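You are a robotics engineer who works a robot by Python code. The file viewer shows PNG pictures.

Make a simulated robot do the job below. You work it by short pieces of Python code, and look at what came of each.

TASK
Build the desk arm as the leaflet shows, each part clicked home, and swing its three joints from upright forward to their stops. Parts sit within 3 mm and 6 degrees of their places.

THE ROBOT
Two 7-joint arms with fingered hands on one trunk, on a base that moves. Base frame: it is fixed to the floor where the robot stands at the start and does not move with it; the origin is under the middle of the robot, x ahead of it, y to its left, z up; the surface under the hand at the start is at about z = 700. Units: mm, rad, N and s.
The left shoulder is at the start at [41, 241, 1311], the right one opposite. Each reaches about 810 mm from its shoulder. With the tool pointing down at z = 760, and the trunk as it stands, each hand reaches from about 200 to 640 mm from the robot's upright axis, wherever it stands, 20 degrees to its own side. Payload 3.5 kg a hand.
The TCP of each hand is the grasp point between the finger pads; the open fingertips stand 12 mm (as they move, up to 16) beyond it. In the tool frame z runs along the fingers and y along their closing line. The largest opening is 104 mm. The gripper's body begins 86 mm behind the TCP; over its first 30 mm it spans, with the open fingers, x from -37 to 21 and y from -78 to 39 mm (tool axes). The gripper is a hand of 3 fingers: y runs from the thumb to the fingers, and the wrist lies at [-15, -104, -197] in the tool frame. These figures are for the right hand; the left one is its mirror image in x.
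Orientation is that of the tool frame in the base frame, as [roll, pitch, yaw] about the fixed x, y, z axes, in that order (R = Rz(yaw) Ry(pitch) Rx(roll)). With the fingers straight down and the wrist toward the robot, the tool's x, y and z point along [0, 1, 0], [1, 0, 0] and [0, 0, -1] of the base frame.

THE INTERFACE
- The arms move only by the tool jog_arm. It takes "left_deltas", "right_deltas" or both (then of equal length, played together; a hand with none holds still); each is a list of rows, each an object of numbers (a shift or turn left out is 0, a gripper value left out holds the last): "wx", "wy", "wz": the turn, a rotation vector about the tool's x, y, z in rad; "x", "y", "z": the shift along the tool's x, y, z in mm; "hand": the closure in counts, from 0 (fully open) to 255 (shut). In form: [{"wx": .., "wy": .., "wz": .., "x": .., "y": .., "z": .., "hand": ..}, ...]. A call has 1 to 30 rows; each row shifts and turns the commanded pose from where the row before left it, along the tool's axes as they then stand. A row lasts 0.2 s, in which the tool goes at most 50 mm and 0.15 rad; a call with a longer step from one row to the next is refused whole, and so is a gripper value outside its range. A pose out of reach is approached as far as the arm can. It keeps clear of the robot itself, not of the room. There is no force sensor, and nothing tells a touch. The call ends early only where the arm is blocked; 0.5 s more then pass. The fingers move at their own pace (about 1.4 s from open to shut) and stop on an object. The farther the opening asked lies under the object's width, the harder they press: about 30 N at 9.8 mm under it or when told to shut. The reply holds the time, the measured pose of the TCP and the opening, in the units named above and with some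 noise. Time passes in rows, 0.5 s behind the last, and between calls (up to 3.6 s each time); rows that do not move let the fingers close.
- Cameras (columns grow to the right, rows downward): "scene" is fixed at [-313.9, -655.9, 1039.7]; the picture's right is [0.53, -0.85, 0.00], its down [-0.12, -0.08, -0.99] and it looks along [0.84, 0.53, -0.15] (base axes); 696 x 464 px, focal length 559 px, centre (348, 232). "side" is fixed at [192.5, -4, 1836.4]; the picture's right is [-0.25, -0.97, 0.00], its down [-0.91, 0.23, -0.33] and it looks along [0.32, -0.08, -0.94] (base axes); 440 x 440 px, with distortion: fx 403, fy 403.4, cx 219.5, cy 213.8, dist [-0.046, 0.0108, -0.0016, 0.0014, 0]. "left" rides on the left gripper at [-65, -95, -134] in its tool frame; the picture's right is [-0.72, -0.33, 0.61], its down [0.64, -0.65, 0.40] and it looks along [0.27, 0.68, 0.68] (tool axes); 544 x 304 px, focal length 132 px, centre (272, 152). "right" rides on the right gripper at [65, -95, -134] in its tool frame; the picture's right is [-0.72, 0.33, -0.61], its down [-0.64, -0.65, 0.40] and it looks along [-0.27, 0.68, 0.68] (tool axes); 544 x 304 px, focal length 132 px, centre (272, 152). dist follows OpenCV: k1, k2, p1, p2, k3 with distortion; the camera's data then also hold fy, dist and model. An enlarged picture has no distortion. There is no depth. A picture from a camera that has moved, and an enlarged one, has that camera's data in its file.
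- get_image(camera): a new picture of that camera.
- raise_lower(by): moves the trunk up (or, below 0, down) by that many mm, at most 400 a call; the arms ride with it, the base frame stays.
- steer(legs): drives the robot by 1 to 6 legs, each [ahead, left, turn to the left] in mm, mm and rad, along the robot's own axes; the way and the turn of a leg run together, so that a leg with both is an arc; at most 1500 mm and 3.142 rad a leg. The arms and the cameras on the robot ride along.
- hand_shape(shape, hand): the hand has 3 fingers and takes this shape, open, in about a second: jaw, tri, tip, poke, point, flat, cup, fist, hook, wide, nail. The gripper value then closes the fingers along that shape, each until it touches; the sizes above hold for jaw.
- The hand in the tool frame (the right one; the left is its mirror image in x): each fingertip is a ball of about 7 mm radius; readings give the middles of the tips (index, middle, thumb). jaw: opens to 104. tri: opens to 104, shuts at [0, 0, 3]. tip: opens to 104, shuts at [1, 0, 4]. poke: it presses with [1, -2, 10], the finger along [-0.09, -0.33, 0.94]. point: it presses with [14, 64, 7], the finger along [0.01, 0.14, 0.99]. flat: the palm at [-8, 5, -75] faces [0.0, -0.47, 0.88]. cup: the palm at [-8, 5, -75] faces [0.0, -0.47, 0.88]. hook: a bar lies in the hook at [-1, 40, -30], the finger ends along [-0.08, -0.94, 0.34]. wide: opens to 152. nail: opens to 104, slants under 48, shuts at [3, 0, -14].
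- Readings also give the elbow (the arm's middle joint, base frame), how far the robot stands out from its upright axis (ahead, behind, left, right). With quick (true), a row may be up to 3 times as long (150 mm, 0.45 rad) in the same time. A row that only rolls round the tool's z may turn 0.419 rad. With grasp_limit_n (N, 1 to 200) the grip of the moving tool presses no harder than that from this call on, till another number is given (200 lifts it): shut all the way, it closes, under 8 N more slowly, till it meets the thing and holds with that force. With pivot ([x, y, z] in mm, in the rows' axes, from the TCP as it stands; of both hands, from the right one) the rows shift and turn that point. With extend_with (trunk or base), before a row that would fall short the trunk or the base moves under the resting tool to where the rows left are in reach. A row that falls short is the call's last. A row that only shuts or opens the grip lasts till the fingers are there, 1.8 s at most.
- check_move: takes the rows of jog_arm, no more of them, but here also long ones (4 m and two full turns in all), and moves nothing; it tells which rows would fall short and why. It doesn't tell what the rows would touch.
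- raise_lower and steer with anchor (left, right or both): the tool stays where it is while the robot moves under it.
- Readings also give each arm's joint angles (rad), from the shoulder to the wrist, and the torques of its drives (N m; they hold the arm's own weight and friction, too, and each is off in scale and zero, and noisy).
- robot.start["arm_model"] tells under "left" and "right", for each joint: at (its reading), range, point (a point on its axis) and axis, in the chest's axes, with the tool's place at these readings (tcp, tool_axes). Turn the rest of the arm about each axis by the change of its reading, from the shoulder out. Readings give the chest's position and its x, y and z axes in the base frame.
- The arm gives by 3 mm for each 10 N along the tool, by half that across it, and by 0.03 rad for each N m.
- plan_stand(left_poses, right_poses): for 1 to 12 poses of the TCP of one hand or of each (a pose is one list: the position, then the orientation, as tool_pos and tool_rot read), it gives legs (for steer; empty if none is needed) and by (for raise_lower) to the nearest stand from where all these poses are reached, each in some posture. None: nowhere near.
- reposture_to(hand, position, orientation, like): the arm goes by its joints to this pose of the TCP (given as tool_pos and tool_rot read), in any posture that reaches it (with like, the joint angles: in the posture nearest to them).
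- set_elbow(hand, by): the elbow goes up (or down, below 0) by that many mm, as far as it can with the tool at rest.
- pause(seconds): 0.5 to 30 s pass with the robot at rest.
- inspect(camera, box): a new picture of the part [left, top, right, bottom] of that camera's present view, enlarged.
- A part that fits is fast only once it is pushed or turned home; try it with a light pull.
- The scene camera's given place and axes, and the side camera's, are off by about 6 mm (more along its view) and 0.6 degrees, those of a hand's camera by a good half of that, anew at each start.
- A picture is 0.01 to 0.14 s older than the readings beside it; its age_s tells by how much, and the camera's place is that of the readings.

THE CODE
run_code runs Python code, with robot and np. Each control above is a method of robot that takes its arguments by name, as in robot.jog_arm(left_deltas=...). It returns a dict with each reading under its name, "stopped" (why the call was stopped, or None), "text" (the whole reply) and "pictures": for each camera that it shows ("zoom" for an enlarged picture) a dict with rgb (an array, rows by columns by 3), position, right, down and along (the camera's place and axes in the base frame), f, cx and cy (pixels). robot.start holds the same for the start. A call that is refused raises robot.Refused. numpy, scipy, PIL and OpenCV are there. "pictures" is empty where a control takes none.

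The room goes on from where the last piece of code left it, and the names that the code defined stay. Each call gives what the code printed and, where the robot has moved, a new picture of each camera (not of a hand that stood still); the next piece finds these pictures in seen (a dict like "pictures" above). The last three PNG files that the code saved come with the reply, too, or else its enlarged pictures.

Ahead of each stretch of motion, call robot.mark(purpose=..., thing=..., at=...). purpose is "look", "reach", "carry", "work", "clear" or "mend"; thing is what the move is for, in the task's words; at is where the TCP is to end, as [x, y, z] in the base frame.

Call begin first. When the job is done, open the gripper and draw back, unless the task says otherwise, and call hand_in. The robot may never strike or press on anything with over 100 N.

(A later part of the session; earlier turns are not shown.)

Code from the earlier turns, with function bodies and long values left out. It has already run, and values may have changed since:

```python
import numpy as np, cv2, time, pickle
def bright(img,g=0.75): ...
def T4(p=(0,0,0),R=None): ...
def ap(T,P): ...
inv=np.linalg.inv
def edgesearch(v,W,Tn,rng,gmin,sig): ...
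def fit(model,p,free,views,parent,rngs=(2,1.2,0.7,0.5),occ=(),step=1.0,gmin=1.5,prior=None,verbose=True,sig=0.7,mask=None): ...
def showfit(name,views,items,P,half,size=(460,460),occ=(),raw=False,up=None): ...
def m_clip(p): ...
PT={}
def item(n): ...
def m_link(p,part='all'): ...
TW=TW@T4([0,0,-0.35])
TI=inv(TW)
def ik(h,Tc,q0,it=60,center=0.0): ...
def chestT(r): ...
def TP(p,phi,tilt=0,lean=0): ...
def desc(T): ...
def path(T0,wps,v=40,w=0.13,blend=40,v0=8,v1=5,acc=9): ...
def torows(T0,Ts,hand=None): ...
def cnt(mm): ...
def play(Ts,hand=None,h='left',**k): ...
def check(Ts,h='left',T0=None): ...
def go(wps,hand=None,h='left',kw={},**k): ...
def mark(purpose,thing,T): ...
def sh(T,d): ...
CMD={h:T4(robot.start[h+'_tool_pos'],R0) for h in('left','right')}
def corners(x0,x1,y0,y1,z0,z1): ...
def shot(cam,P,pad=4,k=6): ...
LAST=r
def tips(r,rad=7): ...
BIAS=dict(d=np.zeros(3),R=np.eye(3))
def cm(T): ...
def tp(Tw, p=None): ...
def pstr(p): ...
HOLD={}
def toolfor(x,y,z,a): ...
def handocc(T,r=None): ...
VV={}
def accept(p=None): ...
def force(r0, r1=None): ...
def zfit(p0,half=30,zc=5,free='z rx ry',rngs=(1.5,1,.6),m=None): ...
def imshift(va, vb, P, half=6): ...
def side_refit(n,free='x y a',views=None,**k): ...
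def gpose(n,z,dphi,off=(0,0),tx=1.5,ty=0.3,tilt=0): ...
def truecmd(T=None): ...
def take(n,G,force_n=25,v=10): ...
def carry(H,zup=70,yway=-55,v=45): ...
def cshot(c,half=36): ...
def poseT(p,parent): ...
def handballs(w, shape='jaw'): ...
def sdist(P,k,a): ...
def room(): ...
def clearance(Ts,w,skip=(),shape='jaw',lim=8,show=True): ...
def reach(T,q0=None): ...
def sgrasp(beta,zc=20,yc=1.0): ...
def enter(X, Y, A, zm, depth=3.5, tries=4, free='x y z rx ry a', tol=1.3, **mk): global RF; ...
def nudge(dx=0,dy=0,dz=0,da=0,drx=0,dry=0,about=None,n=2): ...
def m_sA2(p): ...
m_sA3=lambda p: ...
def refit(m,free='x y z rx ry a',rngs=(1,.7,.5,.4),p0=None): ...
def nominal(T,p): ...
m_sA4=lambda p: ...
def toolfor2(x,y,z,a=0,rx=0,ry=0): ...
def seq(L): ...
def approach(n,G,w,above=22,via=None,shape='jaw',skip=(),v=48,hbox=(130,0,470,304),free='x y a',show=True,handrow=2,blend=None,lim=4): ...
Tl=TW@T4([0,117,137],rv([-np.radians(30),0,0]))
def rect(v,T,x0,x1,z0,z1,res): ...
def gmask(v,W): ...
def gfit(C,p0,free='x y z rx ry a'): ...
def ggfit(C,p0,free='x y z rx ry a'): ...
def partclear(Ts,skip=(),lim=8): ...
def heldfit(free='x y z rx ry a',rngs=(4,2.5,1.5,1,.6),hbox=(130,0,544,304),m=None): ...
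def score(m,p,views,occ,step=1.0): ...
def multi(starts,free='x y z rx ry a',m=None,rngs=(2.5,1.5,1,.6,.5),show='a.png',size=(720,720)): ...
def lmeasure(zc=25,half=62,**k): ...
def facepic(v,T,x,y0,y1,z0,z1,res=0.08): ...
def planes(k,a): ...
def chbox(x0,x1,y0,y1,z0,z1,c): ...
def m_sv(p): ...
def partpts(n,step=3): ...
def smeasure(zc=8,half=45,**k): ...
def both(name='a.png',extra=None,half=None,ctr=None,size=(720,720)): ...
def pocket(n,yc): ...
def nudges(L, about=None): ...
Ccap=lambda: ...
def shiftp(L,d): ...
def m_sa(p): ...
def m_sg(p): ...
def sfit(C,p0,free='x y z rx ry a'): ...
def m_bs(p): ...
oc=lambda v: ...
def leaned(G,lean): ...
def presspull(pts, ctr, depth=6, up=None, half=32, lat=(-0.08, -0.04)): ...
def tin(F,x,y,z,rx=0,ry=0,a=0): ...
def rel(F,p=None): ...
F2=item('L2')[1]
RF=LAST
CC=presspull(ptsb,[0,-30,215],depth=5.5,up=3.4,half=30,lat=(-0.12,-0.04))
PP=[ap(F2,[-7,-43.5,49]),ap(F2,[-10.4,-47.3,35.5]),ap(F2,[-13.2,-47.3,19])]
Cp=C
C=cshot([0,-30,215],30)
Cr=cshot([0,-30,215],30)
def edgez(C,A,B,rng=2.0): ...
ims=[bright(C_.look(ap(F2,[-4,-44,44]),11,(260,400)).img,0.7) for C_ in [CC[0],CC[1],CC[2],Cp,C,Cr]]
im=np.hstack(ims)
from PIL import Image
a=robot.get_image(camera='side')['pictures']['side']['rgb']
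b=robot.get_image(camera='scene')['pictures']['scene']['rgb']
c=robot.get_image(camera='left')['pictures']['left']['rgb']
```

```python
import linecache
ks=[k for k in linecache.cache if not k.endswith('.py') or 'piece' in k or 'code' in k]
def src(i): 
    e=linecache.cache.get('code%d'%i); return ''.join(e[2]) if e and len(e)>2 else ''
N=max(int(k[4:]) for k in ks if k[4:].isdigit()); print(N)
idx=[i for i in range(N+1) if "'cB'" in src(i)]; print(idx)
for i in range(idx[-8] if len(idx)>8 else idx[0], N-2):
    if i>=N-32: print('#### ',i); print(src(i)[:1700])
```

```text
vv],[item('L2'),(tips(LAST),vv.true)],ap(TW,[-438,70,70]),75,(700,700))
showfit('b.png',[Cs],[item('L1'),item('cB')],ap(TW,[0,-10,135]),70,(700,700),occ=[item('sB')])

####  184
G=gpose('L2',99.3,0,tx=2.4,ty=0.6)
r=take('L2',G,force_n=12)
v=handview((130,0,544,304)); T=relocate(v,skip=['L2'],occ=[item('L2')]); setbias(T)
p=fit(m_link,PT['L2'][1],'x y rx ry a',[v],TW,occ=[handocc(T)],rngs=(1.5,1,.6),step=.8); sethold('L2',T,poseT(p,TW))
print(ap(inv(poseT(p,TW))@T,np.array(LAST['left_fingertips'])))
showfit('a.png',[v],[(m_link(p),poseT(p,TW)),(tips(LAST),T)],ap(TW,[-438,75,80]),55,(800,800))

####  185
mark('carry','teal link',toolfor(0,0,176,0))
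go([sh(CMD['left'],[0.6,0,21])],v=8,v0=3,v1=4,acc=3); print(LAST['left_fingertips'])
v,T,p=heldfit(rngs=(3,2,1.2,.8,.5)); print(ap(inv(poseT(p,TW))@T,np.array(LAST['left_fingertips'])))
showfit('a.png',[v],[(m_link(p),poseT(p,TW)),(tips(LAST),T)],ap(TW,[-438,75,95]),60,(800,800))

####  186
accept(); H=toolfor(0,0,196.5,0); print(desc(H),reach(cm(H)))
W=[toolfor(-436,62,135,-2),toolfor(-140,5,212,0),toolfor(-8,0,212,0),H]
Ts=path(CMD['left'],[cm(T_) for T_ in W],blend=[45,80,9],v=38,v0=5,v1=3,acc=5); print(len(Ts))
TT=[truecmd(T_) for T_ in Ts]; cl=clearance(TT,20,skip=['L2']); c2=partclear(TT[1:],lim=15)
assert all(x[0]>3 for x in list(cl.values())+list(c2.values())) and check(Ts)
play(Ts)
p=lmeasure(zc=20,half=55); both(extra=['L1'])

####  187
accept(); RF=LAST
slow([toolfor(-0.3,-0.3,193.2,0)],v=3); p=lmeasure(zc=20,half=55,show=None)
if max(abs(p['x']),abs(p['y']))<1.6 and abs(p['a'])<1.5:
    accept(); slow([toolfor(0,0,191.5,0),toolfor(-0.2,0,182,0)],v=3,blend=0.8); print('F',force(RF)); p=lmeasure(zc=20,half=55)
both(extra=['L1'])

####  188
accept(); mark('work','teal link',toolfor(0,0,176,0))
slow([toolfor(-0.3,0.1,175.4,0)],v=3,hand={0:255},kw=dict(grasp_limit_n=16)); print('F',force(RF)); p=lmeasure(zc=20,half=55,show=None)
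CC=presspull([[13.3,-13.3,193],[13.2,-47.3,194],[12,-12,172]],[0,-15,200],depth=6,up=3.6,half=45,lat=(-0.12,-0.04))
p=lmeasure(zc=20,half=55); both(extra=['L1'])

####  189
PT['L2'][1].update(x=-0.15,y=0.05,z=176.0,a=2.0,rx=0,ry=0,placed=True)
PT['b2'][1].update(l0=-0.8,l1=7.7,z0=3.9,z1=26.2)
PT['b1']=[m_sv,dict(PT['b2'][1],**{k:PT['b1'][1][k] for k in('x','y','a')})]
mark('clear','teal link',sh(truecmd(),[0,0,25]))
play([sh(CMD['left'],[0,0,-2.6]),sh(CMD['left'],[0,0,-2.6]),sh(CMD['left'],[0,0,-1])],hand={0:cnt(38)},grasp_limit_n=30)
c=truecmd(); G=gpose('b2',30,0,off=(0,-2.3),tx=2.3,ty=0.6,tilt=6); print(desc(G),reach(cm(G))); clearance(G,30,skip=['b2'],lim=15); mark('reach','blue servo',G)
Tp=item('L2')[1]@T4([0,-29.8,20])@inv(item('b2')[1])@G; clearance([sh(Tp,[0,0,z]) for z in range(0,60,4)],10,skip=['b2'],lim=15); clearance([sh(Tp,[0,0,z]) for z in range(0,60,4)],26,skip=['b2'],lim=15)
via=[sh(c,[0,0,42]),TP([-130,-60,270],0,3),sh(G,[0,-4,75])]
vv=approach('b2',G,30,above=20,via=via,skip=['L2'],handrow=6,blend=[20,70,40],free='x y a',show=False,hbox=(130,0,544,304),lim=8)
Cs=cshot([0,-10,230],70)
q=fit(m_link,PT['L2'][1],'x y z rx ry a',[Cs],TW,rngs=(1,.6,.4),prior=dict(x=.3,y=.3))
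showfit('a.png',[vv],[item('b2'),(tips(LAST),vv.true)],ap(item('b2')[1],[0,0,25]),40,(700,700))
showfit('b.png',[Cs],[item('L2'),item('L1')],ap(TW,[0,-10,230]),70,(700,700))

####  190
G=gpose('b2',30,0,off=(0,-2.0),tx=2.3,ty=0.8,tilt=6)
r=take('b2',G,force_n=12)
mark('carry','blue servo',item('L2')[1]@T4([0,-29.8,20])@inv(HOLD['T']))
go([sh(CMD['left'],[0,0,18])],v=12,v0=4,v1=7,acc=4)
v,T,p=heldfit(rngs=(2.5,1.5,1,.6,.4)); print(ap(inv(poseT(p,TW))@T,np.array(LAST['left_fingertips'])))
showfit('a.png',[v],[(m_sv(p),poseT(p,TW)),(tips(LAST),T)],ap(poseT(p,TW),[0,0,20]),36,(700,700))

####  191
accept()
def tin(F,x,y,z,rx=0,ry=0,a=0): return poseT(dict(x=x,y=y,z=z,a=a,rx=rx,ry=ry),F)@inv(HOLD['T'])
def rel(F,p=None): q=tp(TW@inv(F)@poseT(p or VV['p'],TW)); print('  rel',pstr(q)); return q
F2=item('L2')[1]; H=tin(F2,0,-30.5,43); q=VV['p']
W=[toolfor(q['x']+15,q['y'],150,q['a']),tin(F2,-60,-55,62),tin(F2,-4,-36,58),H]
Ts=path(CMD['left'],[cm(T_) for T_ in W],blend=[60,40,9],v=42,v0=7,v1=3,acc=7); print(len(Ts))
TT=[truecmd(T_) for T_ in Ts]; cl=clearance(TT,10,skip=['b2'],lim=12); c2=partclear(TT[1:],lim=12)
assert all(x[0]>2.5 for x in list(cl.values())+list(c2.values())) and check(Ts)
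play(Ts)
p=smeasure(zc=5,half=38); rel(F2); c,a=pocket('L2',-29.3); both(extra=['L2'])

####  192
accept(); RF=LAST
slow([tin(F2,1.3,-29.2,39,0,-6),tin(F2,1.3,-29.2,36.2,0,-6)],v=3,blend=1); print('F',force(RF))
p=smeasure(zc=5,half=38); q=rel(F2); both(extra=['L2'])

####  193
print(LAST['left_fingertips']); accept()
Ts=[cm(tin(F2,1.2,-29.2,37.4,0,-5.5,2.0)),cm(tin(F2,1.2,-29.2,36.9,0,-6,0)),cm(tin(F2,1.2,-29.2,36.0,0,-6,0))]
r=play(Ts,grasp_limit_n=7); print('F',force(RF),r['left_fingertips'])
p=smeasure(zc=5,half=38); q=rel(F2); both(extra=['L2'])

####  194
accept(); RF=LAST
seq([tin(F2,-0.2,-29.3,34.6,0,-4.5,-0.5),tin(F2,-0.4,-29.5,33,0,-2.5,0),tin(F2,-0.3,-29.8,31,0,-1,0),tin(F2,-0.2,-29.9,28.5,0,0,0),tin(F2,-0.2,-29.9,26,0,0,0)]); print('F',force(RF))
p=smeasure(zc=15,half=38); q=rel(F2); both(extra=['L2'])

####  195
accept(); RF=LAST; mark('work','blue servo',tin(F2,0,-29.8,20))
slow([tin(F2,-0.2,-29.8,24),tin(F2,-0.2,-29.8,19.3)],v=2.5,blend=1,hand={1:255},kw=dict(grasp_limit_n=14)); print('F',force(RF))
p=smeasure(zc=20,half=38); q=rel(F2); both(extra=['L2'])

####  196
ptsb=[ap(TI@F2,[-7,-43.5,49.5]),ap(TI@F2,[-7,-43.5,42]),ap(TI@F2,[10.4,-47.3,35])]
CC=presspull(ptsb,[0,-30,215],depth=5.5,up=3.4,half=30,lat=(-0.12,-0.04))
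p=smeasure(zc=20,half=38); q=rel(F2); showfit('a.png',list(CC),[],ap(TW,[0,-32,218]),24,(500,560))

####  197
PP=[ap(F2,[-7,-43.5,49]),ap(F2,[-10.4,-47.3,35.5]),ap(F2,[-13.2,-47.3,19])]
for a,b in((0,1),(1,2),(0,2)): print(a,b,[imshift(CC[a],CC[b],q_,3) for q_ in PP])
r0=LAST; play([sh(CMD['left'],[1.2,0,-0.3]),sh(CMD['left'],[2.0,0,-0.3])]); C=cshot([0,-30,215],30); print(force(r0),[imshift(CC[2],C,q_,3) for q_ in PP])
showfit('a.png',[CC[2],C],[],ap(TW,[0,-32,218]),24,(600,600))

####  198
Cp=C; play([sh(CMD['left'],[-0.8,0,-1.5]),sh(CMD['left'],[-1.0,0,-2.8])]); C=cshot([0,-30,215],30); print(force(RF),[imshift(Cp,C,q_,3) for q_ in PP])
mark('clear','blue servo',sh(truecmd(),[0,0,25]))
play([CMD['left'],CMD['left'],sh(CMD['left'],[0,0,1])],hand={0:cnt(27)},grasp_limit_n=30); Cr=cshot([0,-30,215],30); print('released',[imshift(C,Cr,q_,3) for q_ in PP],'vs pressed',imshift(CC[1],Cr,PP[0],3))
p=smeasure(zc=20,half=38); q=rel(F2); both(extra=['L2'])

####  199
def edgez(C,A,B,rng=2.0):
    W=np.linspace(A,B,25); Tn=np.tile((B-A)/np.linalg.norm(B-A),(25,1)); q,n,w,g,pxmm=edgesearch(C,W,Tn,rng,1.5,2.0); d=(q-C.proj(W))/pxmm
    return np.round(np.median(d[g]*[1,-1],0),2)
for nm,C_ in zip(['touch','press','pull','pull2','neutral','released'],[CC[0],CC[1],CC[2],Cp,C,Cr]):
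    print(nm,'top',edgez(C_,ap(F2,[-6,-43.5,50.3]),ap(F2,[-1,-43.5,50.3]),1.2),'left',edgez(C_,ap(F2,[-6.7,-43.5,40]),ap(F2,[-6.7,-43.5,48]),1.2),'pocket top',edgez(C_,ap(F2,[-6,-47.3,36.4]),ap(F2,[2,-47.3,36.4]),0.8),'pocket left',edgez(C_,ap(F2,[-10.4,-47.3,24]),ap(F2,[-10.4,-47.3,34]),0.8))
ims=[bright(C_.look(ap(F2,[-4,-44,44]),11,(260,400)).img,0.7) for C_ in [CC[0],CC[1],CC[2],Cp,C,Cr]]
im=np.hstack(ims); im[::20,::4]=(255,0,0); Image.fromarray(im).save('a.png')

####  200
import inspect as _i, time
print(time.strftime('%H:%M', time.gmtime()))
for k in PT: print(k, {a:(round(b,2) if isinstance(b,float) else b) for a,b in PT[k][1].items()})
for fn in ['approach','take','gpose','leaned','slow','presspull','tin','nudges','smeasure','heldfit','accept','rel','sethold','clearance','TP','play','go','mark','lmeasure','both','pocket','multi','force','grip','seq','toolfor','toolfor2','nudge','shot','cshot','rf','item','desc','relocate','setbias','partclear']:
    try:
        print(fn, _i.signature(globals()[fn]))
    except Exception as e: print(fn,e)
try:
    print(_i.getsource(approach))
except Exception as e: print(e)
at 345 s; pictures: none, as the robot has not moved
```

```python
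import re
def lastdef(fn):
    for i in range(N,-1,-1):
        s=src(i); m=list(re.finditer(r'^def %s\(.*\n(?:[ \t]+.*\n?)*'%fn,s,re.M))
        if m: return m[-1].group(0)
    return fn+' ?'
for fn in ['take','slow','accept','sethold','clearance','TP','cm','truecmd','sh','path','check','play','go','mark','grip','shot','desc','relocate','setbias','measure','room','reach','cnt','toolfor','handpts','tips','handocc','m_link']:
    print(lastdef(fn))
```

```text
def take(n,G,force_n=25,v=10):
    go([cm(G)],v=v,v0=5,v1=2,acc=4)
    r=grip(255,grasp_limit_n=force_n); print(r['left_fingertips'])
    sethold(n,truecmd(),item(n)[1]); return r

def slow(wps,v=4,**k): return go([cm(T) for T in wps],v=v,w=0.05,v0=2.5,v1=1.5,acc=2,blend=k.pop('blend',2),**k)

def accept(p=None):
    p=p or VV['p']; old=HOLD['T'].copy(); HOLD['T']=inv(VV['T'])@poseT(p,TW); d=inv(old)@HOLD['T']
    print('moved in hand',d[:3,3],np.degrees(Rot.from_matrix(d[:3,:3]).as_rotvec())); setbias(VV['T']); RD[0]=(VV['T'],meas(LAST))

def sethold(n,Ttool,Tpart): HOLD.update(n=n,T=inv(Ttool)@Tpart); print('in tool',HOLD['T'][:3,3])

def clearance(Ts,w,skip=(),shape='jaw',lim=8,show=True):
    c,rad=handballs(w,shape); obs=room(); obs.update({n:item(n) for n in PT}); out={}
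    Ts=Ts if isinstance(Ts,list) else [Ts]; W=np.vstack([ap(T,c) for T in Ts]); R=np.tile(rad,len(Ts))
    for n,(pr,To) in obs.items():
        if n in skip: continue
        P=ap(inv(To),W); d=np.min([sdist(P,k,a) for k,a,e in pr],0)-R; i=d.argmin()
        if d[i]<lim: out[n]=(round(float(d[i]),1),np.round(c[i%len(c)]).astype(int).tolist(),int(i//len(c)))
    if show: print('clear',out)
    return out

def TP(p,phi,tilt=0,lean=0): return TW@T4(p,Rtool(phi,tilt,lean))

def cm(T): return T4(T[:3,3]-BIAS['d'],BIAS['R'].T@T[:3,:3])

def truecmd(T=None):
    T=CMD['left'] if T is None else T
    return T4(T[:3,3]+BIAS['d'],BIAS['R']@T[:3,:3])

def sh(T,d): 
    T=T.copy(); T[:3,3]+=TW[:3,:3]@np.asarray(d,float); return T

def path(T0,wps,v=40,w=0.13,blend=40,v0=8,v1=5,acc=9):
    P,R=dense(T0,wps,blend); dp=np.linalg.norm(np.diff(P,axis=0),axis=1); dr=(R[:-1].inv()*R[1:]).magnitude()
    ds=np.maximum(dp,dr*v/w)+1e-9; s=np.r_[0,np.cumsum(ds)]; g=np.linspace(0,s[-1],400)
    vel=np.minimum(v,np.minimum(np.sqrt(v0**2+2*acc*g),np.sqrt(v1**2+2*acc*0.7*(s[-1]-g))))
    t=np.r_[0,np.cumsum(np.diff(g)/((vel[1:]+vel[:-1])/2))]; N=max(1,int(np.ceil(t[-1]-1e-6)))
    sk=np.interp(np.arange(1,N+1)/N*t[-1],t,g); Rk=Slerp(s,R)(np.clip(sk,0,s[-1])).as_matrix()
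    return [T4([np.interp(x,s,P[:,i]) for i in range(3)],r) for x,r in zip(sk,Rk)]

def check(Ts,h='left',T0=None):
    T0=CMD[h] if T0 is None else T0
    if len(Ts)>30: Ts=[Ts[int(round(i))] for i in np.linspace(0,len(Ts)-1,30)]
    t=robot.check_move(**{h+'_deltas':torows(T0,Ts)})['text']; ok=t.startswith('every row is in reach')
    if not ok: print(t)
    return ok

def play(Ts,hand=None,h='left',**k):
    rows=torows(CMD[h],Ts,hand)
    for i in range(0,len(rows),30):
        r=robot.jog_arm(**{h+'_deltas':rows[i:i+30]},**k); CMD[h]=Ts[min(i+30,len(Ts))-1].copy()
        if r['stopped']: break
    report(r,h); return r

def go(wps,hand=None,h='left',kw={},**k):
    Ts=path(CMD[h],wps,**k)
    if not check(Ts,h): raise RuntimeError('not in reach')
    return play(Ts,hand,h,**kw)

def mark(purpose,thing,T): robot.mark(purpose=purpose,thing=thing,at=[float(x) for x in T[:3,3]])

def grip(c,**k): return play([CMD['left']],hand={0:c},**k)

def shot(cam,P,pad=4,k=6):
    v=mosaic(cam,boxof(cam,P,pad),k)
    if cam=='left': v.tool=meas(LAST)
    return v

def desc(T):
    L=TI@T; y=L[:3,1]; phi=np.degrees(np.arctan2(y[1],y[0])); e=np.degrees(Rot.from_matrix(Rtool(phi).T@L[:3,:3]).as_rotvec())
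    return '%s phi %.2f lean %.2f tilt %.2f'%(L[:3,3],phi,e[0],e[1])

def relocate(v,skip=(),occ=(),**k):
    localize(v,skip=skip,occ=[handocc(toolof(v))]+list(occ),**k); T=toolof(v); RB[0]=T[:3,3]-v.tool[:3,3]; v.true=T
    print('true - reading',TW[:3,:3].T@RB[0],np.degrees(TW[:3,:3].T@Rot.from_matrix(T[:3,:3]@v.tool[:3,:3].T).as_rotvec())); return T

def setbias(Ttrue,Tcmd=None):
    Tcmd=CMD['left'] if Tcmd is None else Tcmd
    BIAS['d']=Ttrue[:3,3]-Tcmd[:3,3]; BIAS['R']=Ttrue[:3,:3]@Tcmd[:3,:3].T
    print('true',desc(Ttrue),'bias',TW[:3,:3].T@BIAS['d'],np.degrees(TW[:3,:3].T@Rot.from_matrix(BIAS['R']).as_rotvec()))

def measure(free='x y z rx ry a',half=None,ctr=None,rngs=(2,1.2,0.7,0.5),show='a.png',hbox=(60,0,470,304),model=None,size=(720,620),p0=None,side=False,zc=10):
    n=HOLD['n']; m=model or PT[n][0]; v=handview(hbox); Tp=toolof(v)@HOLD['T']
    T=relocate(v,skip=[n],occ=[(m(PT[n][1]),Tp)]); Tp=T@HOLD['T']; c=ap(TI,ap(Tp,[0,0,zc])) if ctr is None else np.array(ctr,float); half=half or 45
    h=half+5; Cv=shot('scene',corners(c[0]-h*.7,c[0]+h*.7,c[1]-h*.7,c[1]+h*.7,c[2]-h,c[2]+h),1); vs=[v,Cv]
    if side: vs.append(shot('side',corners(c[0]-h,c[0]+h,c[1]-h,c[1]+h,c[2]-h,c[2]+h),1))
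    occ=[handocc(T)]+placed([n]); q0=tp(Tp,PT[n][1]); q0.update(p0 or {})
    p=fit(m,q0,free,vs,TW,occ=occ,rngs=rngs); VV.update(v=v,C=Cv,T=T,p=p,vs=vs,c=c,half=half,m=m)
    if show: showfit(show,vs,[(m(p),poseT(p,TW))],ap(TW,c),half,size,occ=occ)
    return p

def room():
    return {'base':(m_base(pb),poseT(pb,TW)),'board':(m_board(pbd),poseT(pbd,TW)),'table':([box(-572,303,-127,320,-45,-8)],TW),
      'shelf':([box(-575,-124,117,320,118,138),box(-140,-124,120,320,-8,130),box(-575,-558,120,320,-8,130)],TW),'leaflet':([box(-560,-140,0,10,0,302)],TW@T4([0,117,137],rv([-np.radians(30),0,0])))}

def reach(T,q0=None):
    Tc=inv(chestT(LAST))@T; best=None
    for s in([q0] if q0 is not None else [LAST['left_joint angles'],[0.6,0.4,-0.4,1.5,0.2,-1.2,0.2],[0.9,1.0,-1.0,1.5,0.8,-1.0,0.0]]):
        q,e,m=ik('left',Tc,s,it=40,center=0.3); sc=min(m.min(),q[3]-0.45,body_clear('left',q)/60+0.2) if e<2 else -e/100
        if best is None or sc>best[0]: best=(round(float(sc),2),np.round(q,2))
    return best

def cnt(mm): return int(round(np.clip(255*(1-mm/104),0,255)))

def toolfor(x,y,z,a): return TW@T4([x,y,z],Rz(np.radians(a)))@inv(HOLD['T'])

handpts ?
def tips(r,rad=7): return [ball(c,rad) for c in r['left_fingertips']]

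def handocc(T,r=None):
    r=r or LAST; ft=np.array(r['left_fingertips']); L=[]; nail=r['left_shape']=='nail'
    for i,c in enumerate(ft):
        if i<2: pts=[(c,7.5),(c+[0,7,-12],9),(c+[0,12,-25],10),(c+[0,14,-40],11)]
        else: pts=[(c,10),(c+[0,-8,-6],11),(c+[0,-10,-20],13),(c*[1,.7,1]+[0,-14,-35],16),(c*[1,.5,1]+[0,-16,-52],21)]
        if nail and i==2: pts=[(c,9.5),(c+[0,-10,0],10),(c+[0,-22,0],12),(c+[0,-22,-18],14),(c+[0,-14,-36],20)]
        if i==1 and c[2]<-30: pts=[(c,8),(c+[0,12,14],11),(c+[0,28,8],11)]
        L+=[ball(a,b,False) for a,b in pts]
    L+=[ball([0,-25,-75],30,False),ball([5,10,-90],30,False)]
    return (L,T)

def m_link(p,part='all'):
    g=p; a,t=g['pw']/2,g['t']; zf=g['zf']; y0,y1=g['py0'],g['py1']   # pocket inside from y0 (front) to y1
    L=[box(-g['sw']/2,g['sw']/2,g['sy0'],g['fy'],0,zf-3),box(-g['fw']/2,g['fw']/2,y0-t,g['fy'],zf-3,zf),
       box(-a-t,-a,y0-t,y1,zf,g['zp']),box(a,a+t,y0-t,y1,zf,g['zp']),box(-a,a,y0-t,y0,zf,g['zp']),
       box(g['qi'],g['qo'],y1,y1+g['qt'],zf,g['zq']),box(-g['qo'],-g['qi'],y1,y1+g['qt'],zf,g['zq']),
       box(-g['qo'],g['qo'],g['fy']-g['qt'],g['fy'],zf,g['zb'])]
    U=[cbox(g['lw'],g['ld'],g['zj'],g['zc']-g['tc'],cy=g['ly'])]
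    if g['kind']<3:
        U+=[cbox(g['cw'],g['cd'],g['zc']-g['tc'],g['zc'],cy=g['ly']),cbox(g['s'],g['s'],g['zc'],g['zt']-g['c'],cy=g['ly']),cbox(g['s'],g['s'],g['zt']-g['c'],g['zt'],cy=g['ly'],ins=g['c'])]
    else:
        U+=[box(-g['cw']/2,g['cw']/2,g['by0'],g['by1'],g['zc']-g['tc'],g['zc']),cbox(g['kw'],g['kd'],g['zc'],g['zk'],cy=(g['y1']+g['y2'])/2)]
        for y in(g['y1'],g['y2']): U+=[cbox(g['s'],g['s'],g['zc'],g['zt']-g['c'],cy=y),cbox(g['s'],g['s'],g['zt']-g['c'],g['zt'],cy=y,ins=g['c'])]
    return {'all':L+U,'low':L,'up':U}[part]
at 345 s; pictures: none, as the robot has not moved
```

```python
Tb=F2@T4([0.1,-29.75,20.15]); pb2_=tp(Tb,PT['b2'][1]); print(pstr(pb2_))
PT['b2'][1].update(x=pb2_['x'],y=pb2_['y'],z=pb2_['z'],a=2.0,rx=0,ry=0,placed=True)
for n in('c1','c2'):
    PT[n][1].update(w=20.5,d=22,h=16.9,t=2.7)
    for z in (15.5,):
      for tilt in (0,5):
        G=gpose(n,z,0,tx=2.3,ty=0.6,tilt=tilt); print(n,desc(G),reach(cm(G))); clearance([G@T4([0,0,-k]) for k in (0,8,16)],33,skip=[n],lim=15)
        Tp=F2@T4([0,-29.6,36.4])@inv(item(n)[1])@G; print('  at place',desc(Tp)); clearance([sh(Tp,[0,0,z_]) for z_ in range(0,40,4)],17,skip=[n],lim=12); clearance([sh(Tp,[0,0,z_]) for z_ in range(0,40,4)],30,skip=[n],lim=12)
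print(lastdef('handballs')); print(LAST['left_fingertips'])
Sv=shot('side',corners(-560,-140,117,270,137,400),2,k=6)
Image.fromarray(rect(Sv,Tl,-562,-140,85,185,0.3)).save('a.png')
```

```text
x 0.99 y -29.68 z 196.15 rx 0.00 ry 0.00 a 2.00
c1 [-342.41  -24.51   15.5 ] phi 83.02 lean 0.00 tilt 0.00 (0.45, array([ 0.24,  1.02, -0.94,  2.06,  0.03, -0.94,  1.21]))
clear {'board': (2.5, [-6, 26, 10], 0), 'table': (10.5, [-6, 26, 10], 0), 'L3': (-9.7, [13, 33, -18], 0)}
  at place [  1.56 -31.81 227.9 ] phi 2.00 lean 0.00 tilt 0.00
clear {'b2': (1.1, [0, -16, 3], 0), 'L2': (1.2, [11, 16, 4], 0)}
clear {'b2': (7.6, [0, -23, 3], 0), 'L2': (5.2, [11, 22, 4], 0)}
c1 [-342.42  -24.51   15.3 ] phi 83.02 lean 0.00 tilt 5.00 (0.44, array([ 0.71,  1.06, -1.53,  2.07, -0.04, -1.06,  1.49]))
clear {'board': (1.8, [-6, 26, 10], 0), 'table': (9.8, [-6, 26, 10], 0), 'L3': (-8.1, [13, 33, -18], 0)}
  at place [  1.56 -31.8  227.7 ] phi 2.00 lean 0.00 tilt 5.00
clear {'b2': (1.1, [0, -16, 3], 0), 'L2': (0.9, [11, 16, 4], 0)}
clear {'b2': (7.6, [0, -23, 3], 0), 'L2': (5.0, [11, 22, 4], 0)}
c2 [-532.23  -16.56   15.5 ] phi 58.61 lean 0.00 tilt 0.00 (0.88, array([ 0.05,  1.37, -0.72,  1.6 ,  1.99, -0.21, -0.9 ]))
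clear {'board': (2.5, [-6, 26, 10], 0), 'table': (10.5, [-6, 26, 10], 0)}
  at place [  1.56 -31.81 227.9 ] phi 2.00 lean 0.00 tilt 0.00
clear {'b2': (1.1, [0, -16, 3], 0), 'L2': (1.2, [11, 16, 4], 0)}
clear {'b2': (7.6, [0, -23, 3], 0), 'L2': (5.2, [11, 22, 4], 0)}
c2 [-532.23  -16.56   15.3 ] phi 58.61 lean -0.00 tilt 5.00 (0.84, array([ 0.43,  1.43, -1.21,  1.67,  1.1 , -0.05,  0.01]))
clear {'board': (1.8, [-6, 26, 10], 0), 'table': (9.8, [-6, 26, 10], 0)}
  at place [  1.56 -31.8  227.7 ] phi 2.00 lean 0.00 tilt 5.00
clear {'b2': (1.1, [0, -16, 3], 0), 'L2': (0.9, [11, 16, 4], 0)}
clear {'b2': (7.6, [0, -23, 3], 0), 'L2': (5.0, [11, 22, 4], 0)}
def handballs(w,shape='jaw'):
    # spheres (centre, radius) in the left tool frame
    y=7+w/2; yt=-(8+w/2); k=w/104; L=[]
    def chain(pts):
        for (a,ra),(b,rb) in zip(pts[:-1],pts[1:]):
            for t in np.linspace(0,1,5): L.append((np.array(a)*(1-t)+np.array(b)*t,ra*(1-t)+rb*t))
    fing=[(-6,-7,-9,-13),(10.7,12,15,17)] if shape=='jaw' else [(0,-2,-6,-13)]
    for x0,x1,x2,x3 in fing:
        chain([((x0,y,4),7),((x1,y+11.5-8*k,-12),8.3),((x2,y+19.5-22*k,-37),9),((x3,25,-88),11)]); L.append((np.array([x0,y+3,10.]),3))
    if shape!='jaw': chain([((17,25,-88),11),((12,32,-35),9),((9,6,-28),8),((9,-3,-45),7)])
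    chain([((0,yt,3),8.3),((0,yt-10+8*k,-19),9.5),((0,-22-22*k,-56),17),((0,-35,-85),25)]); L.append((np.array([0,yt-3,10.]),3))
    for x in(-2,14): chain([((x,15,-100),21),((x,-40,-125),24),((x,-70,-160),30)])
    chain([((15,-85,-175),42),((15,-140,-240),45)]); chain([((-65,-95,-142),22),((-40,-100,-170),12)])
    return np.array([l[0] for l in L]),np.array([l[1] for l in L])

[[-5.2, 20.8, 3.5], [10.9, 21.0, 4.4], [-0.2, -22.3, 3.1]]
at 345 s; pictures: a.png
```

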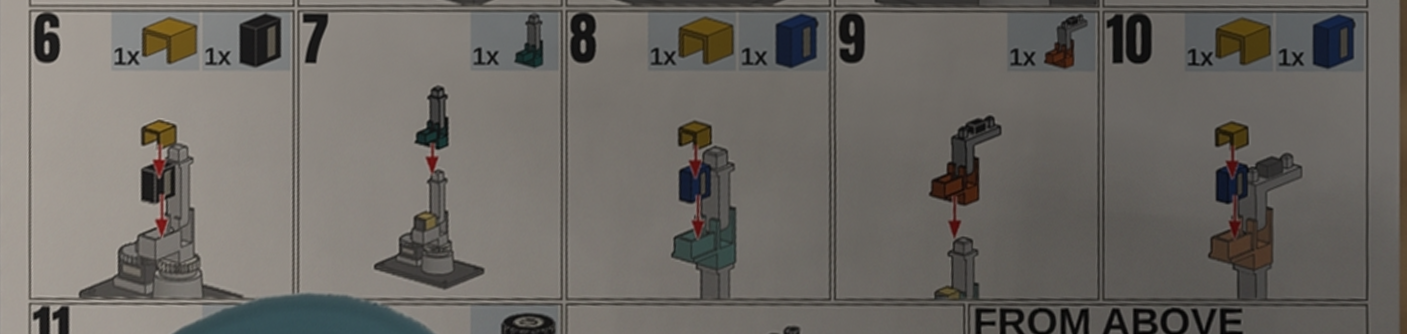

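```python
c=truecmd(); G=gpose('c2',16.2,0,off=(0,-0.4),tx=2.3,ty=0.6,tilt=4); print(desc(G))
via=[sh(c,[0,-12,34]),TP([-130,-62,262],8,3),sh(G,[45,-15,95])]
pre=G@T4([0,0,-20]); Ts=path(CMD['left'],[cm(T_) for T_ in via+[pre]],v=48,blend=[18,80,45],v0=7,v1=4); print(len(Ts))
clearance([truecmd(T_) for T_ in Ts],28,lim=12); print(check(Ts)); print(robot.check_move(left_deltas=torows(CMD['left'],Ts+[cm(G)]))['text'])
q=LAST['left_joint angles']; print(q)
for T_ in Ts[::3]+[cm(G)]:
    q,e,m=ik('left',inv(chestT(LAST))@T_,q,it=40,center=0.0); print(np.round(q,2),round(e,1))
```

```text
[-531.89  -16.77   16.04] phi 58.61 lean 0.00 tilt 4.00
19
clear {'b2': (7.2, [0, -22, 3], 0), 'c2': (11.3, [0, -22, 3], 18)}
True
every row is in reach
left fingertips at the last pose, as now bent (base frame): [[552.0, 258.0, 720.0], [564.0, 271.0, 721.0], [524.0, 291.0, 721.0]]
[1.641, 0.316, -1.752, 1.871, 1.337, -0.714, 0.094]
[ 1.66  0.32 -1.74  1.9   1.34 -0.73  0.12] 0.0
[ 1.74  0.54 -1.74  2.16  1.28 -0.79  0.28] 0.0
[ 1.72  1.   -1.85  2.42  1.1  -0.78  0.37] 0.0
[ 1.6   1.44 -1.97  2.41  0.92 -0.63  0.3 ] 0.0
[ 1.53  1.66 -2.08  2.18  0.88 -0.39  0.28] 0.0
[ 1.48  1.58 -2.2   1.9   0.8  -0.14  0.38] 0.0
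[ 1.15  1.49 -1.95  1.73  0.66 -0.02  0.53] 0.0
[ 0.82  1.44 -1.64  1.66  0.61  0.    0.56] 0.0
at 345 s; pictures: scene, side
```

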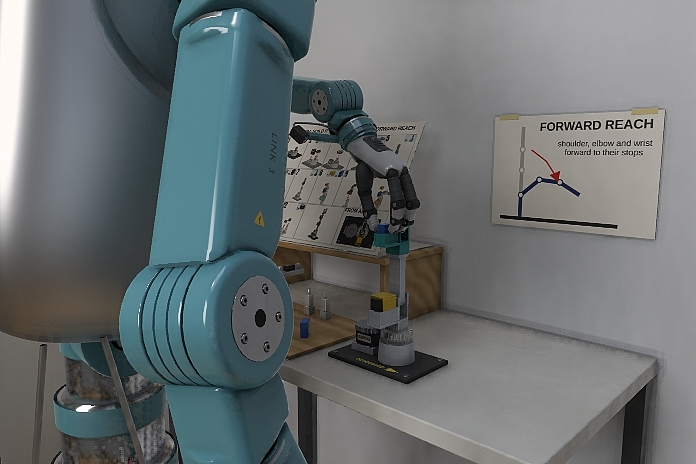

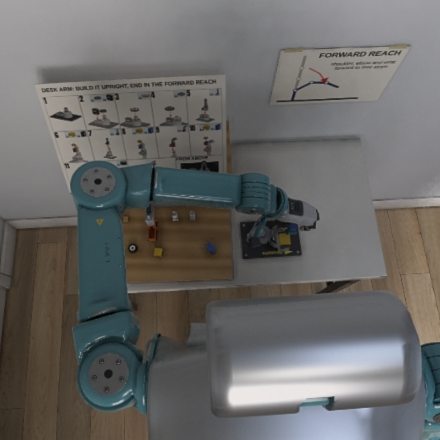

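```python
mark('reach','small clip',G)
vv=approach('c2',G,34,above=20,via=via,skip=['b2'],handrow=5,blend=[18,80,45],free='x y a',show=False,hbox=(130,0,544,304),lim=8)
pc=fit(m_clip,PT['c2'][1],'x y a w d h t',[vv],TW,occ=[handocc(vv.true)],rngs=(.8,.5,.4),step=.6,prior=dict(w=.3,d=.3,h=.3))
showfit('a.png',[vv],[item('c2'),(tips(LAST),vv.true)],ap(item('c2')[1],[0,0,18]),40,(800,800),raw=True)
```

```text
clear {}
t 349.2 [-530.28  -18.48   37.  ] phi 58.36 lean 0.38 tilt 3.90 | off [-1.24 -2.67  1.59] [-0.52  0.28 -0.13] | w 32.8 
loc: 8 pts 0.15, 1420 edges 0.25; sd [0.08 0.08 0.06] ex [ 2.52 -2.34  1.45] [ 0.14 -0.1   0.11]
true - reading [-0.51 -1.06 -0.13] [ 0.06 -0.03  0.01]
true [-530.78  -19.54   36.87] phi 58.37 lean 0.31 tilt 3.90 bias [-1.75 -3.73  1.46] [-0.46  0.24 -0.12]
c2 {'x': -534.39, 'y': -16.03, 'a': 59.05} [('left', 304, 0.12)]
{'x': -534.44, 'y': -15.75, 'a': 58.95, 'w': 20.57, 'd': 22.0, 'h': 16.43, 't': 2.8} [('left', 263, 0.07)]
at 349 s; pictures: scene, left, side, a.png
```

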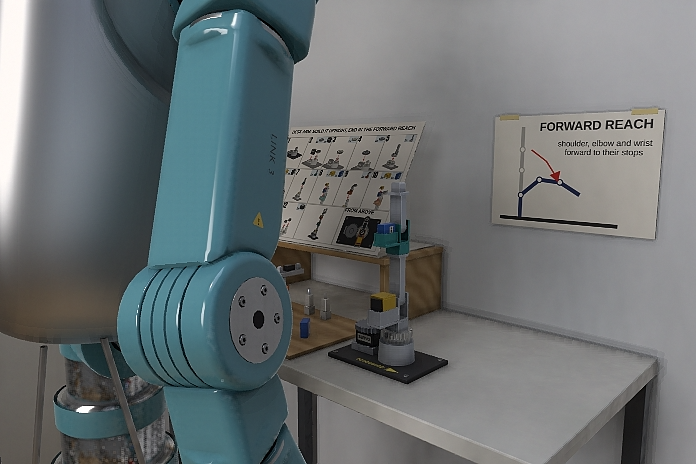

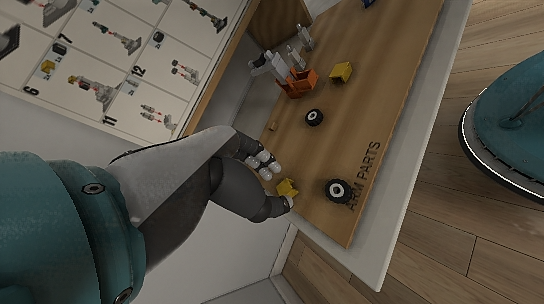

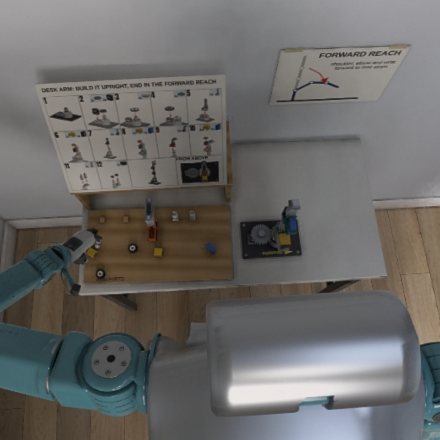

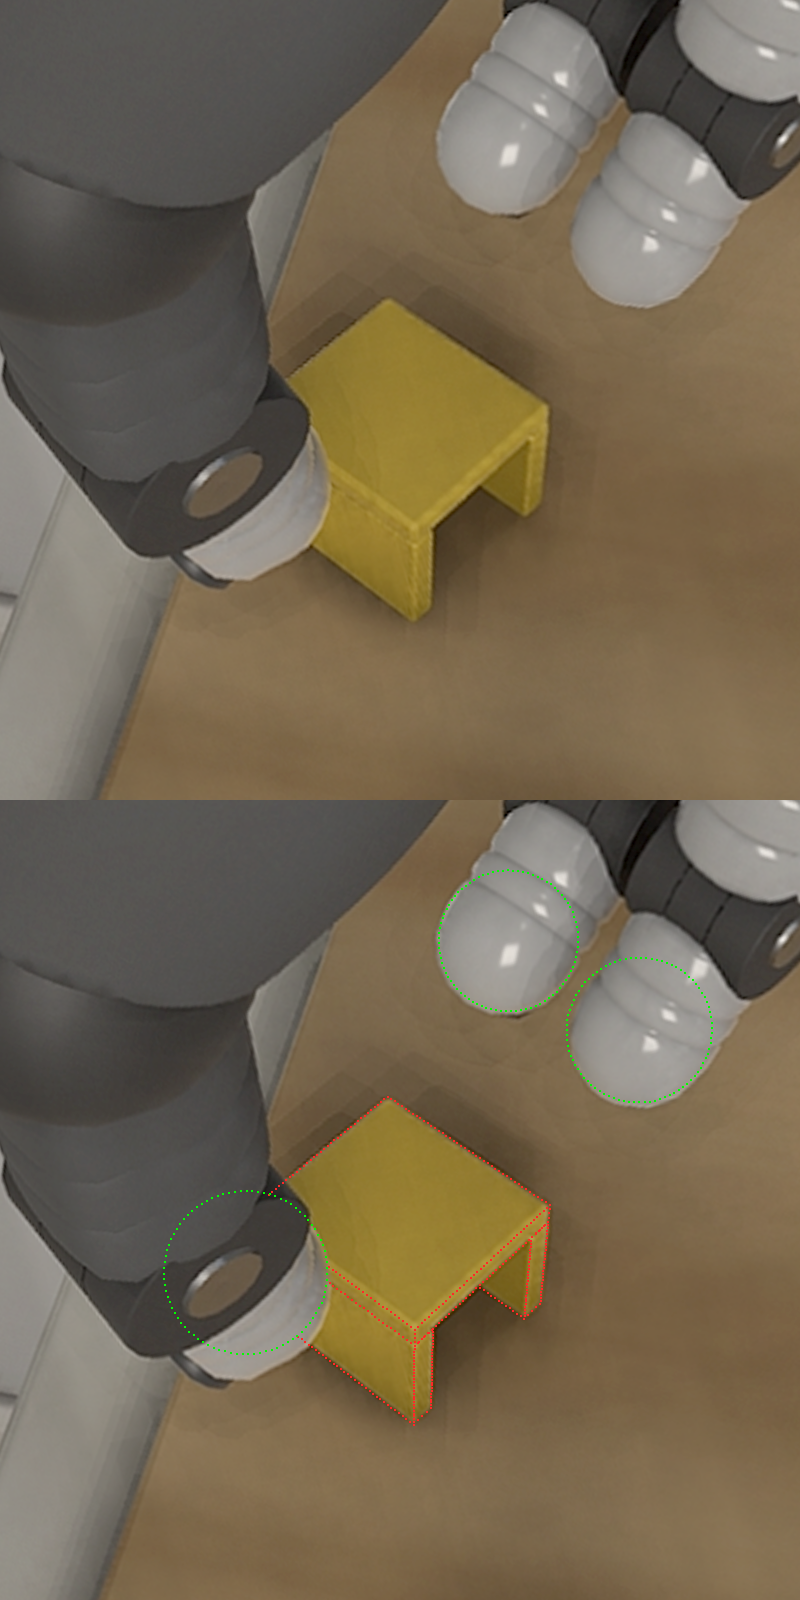

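```python
for n in('c1','c2'): PT[n][1].update(w=20.5,d=22,h=16.4,t=2.8)
PT['c2'][1].update(x=pc['x'],y=pc['y'],a=pc['a'])
Cs=cshot([0,-15,230],70)
q=fit(m_link,PT['L2'][1],'x y z ry a',[Cs],TW,occ=[item('b2')],rngs=(1,.6,.4),prior=dict(x=.3,y=.3)); qb=fit(m_sv,PT['b2'][1],'x z ry',[Cs],TW,occ=[item('L2')],rngs=(1,.6,.4))
G=gpose('c2',15.6,0,off=(0,-0.3),tx=2.3,ty=0.6,tilt=4)
r=take('c2',G,force_n=10)
mark('carry','small clip',tin(F2,0,-29.6,36.4))
go([sh(CMD['left'],[2,0,18])],v=12,v0=4,v1=7,acc=4)
v,T,p=heldfit(rngs=(2.5,1.5,1,.6,.4)); print(ap(inv(poseT(p,TW))@T,np.array(LAST['left_fingertips'])))
showfit('a.png',[v],[(m_clip(p),poseT(p,TW)),(tips(LAST),T)],ap(poseT(p,TW),[0,0,10]),34,(700,700))
showfit('b.png',[Cs],[item('L2'),item('b2')],ap(TW,[0,-20,220]),45,(700,700))
```

```text
{'x': -0.1, 'y': 0.32, 'z': 176.11, 'ry': 0.02, 'a': 1.83} [('scene', 1157, 0.13)]
{'x': 1.09, 'z': 196.21, 'ry': -0.11} [('scene', 205, 0.13)]
t 350.6 [-532.83  -15.2    14.7 ] phi 59.07 lean -0.09 tilt 4.01 | off [-2.67 -2.35  0.72] [-0.37  0.21  0.01] | w 32.8 
t 352.0 [-533.07  -15.04   15.1 ] phi 59.24 lean -0.21 tilt 3.95 | off [-2.9  -2.19  1.12] [-0.3   0.1   0.17] | w 15.5 
[[-6.7, 15.8, 4.2], [11.7, 13.9, 3.6], [-0.2, -16.7, 3.0]]
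in tool [ 1.51 -0.6  15.58]
t 353.0 [-530.68  -15.3    32.7 ] phi 59.24 lean -0.21 tilt 4.07 | off [-2.51 -2.45  0.72] [-0.24  0.2   0.17] | w 15.3 
loc: 7 pts 0.16, 1335 edges 0.27; sd [0.08 0.09 0.06] ex [ 3.3  -2.78  2.01] [ 0.06 -0.13  0.02]
true - reading [-0.5  -1.68  0.04] [ 0.08  0.01 -0.  ]
{'x': -532.8, 'y': -11.71, 'z': 13.38, 'rx': 5.24, 'ry': -0.48, 'a': 54.48} [('left', 97, 0.1)]
 expected x -533.70 y -16.09 z 17.31 rx 0.29 ry -0.03 a 59.24
[[ 13.16  -8.04  14.51]
 [ 10.72   9.33  14.25]
 [-18.61  -4.95  18.06]]
at 353 s; pictures: scene, left, side, a.png, b.png
```

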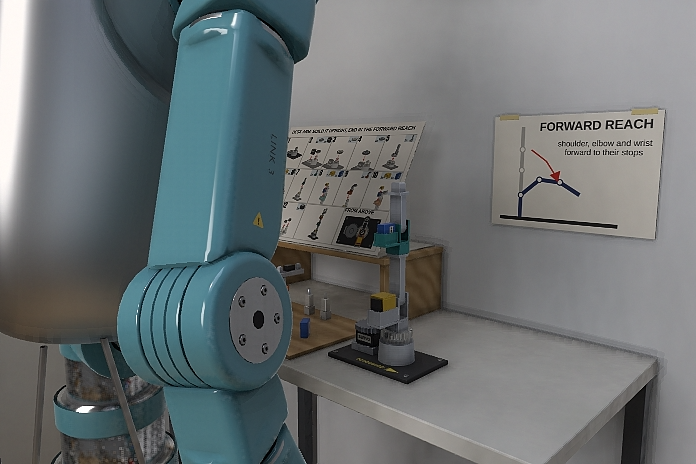

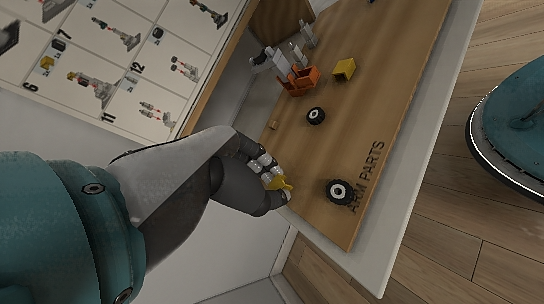

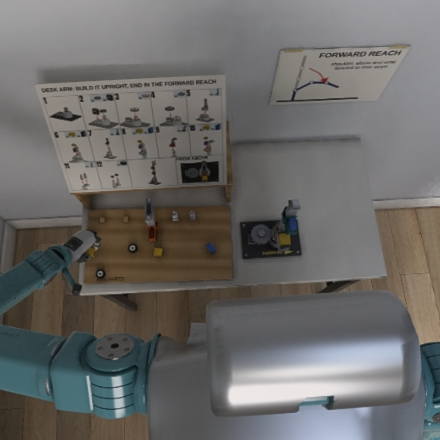

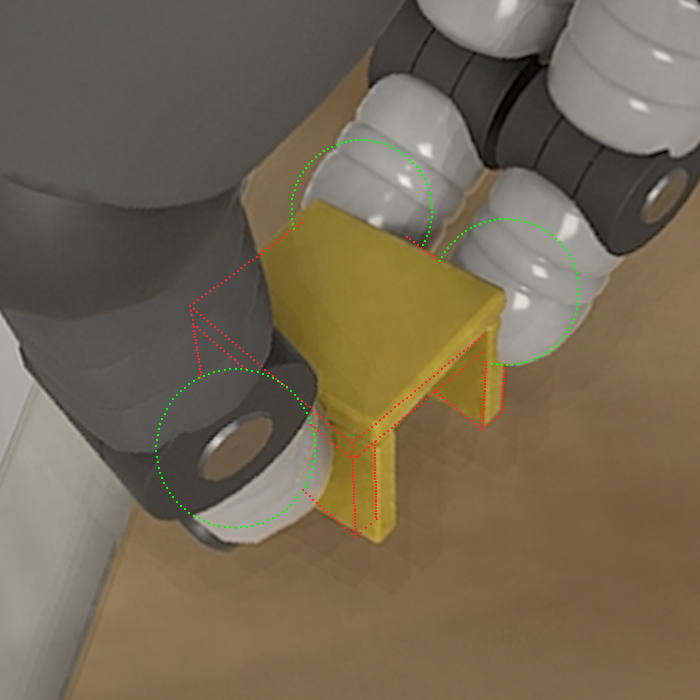

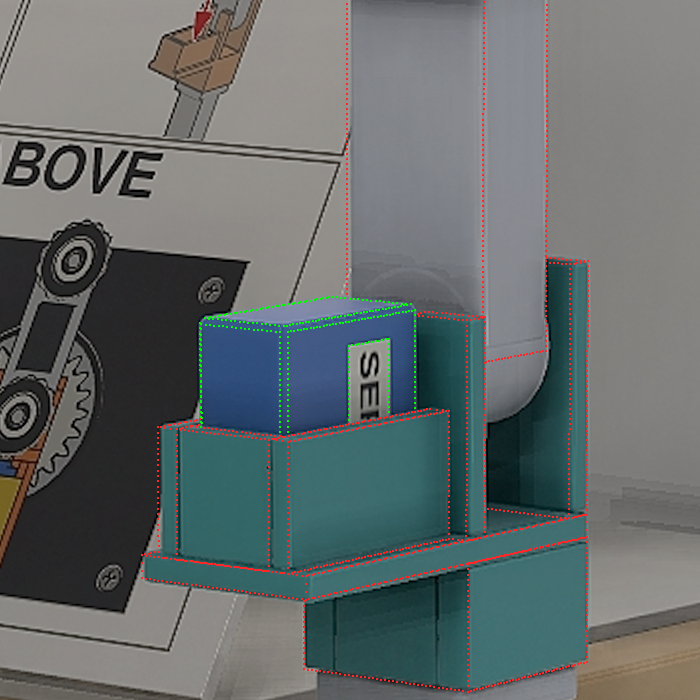

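```python
VV['p']=tp(T@HOLD['T'],PT['c2'][1]); VV.update(c=ap(TI,ap(T@HOLD['T'],[0,0,10])),half=30,m=m_clip)
p=multi([dict(a=da,rx=rx,ry=ry) for da in(-12,-6,6,12) for rx,ry in((0,0),(5,0),(-5,0),(0,5),(0,-5))],size=(700,700)); print(ap(inv(poseT(p,TW))@T,np.array(LAST['left_fingertips'])))
```

```text
0.36 x -531.45 y -31.30 z 37.11 rx 8.28 ry -0.16 a 55.75
0.29 x -531.44 y -33.22 z 40.34 rx 18.21 ry -2.08 a 51.95
0.51 x -532.77 y -11.79 z 13.43 rx 4.84 ry -0.78 a 54.51
0.30 x -530.77 y -40.03 z 47.71 rx 12.45 ry -0.75 a 55.71
0.40 x -534.41 y -13.21 z 15.74 rx 7.08 ry 3.43 a 61.39
0.52 x -532.81 y -11.60 z 13.28 rx 5.22 ry -0.33 a 54.36
0.44 x -532.13 y -22.35 z 25.37 rx 8.09 ry 0.62 a 59.23
0.51 x -532.77 y -11.96 z 13.60 rx 4.81 ry -0.70 a 54.60
0.51 x -532.81 y -11.58 z 13.17 rx 4.75 ry -0.42 a 54.36
0.52 x -532.56 y -13.91 z 15.81 rx 3.88 ry -1.59 a 55.65
0.77 x -532.08 y -17.10 z 17.44 rx -1.46 ry -3.09 a 63.96
0.66 x -532.50 y -13.99 z 14.42 rx 3.41 ry 0.10 a 62.42
0.77 x -532.08 y -17.05 z 17.37 rx -1.47 ry -3.11 a 63.95
0.65 x -532.47 y -14.65 z 15.35 rx 3.34 ry 0.46 a 62.47
0.77 x -532.08 y -16.94 z 17.24 rx -1.45 ry -3.14 a 63.92
0.49 x -532.53 y -16.31 z 16.71 rx -1.51 ry 2.79 a 64.72
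0.59 x -532.50 y -15.02 z 15.69 rx 1.60 ry 1.43 a 63.19
0.47 x -531.94 y -18.85 z 18.69 rx -2.33 ry -1.79 a 70.47
0.50 x -532.54 y -16.16 z 16.52 rx -1.54 ry 2.77 a 64.57
0.77 x -532.07 y -17.05 z 17.36 rx -1.48 ry -3.14 a 63.96
[[ 14.92  -8.22  10.57]
 [ 15.37   9.27  11.97]
 [-16.11  -0.1   12.24]]
at 353 s; pictures: a.png
```

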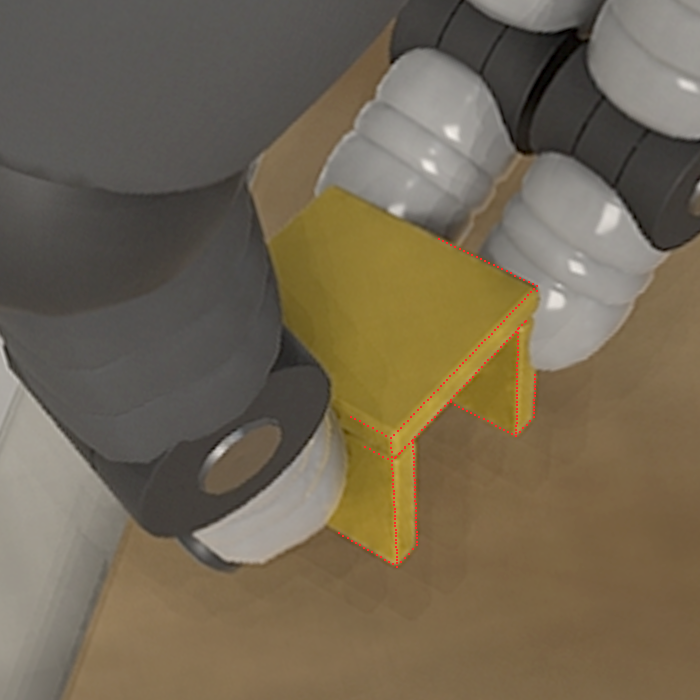

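```python
accept(); q=VV['p']; H=tin(F2,0,-30.2,56); print(desc(H))
W=[toolfor(q['x']+25,q['y']-15,125,q['a']-6),toolfor(-200,-60,236,18),tin(F2,-50,-52,72,0,0,3),tin(F2,-3,-35,69),H]
Ts=path(CMD['left'],[cm(T_) for T_ in W],blend=[60,90,35,8],v=46,v0=7,v1=3,acc=7); print(len(Ts))
TT=[truecmd(T_) for T_ in Ts]; cl=clearance(TT,16,skip=['c2'],lim=14); c2_=partclear(TT[1:],lim=14)
clearance([tin(F2,0,-29.6,z) for z in range(36,56,3)],16,skip=['c2'],lim=8)
assert all(x[0]>2.5 for x in list(cl.values())+list(c2_.values())) and check(Ts)
play(Ts)
p=smeasure(zc=3,half=34); rel(F2); both(extra=['b2'])
```

```text
moved in hand [-0.04 -1.91  0.14] [-3.53  0.09  4.73]
true [-531.17  -16.98   32.74] phi 59.24 lean -0.27 tilt 4.12 bias [-3.01 -4.14  0.77] [-0.17  0.21  0.17]
[  1.48 -31.78 247.23] phi -2.73 lean 0.06 tilt 7.52
21
clear {'b2': (11.7, [-6, 15, 4], 20), 'L2': (8.9, [11, 15, 4], 20)}
part clear {'b2': (6.3, 19), 'L2': (9.6, 19)}
clear {'b2': (0.6, [0, -16, 3], 0), 'L2': (1.5, [11, 15, 4], 0)}
t 357.6 [  3.65 -26.6  247.4 ] phi -2.75 lean -0.03 tilt 7.16 | off [-0.83  1.05  0.94] [-0.53  0.14  0.16] | w 15.8 
loc: 9 pts 0.36, 1775 edges 0.28; sd [0.1  0.08 0.13] ex [ 0.65 -4.43  3.41] [0.15 0.04 0.17]
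true - reading [-1.94 -1.81  0.63] [ 0.09  0.02 -0.06]
{'x': 1.64, 'y': -25.67, 'z': 232.5, 'rx': 0.64, 'ry': 0.85, 'a': 1.56} [('left', 108, 0.08), ('scene', 140, 0.14)]
x 1.64 y -25.67 z 232.50 rx 0.64 ry 0.85 a 1.56 | expected x 1.15 y -26.83 z 232.80 rx -0.28 ry -0.06 a 1.92 | score 0.79
  rel x 0.89 y -25.77 z 56.50 rx 0.67 ry 0.83 a -0.44
at 358 s; pictures: scene, left, side, a.png
```

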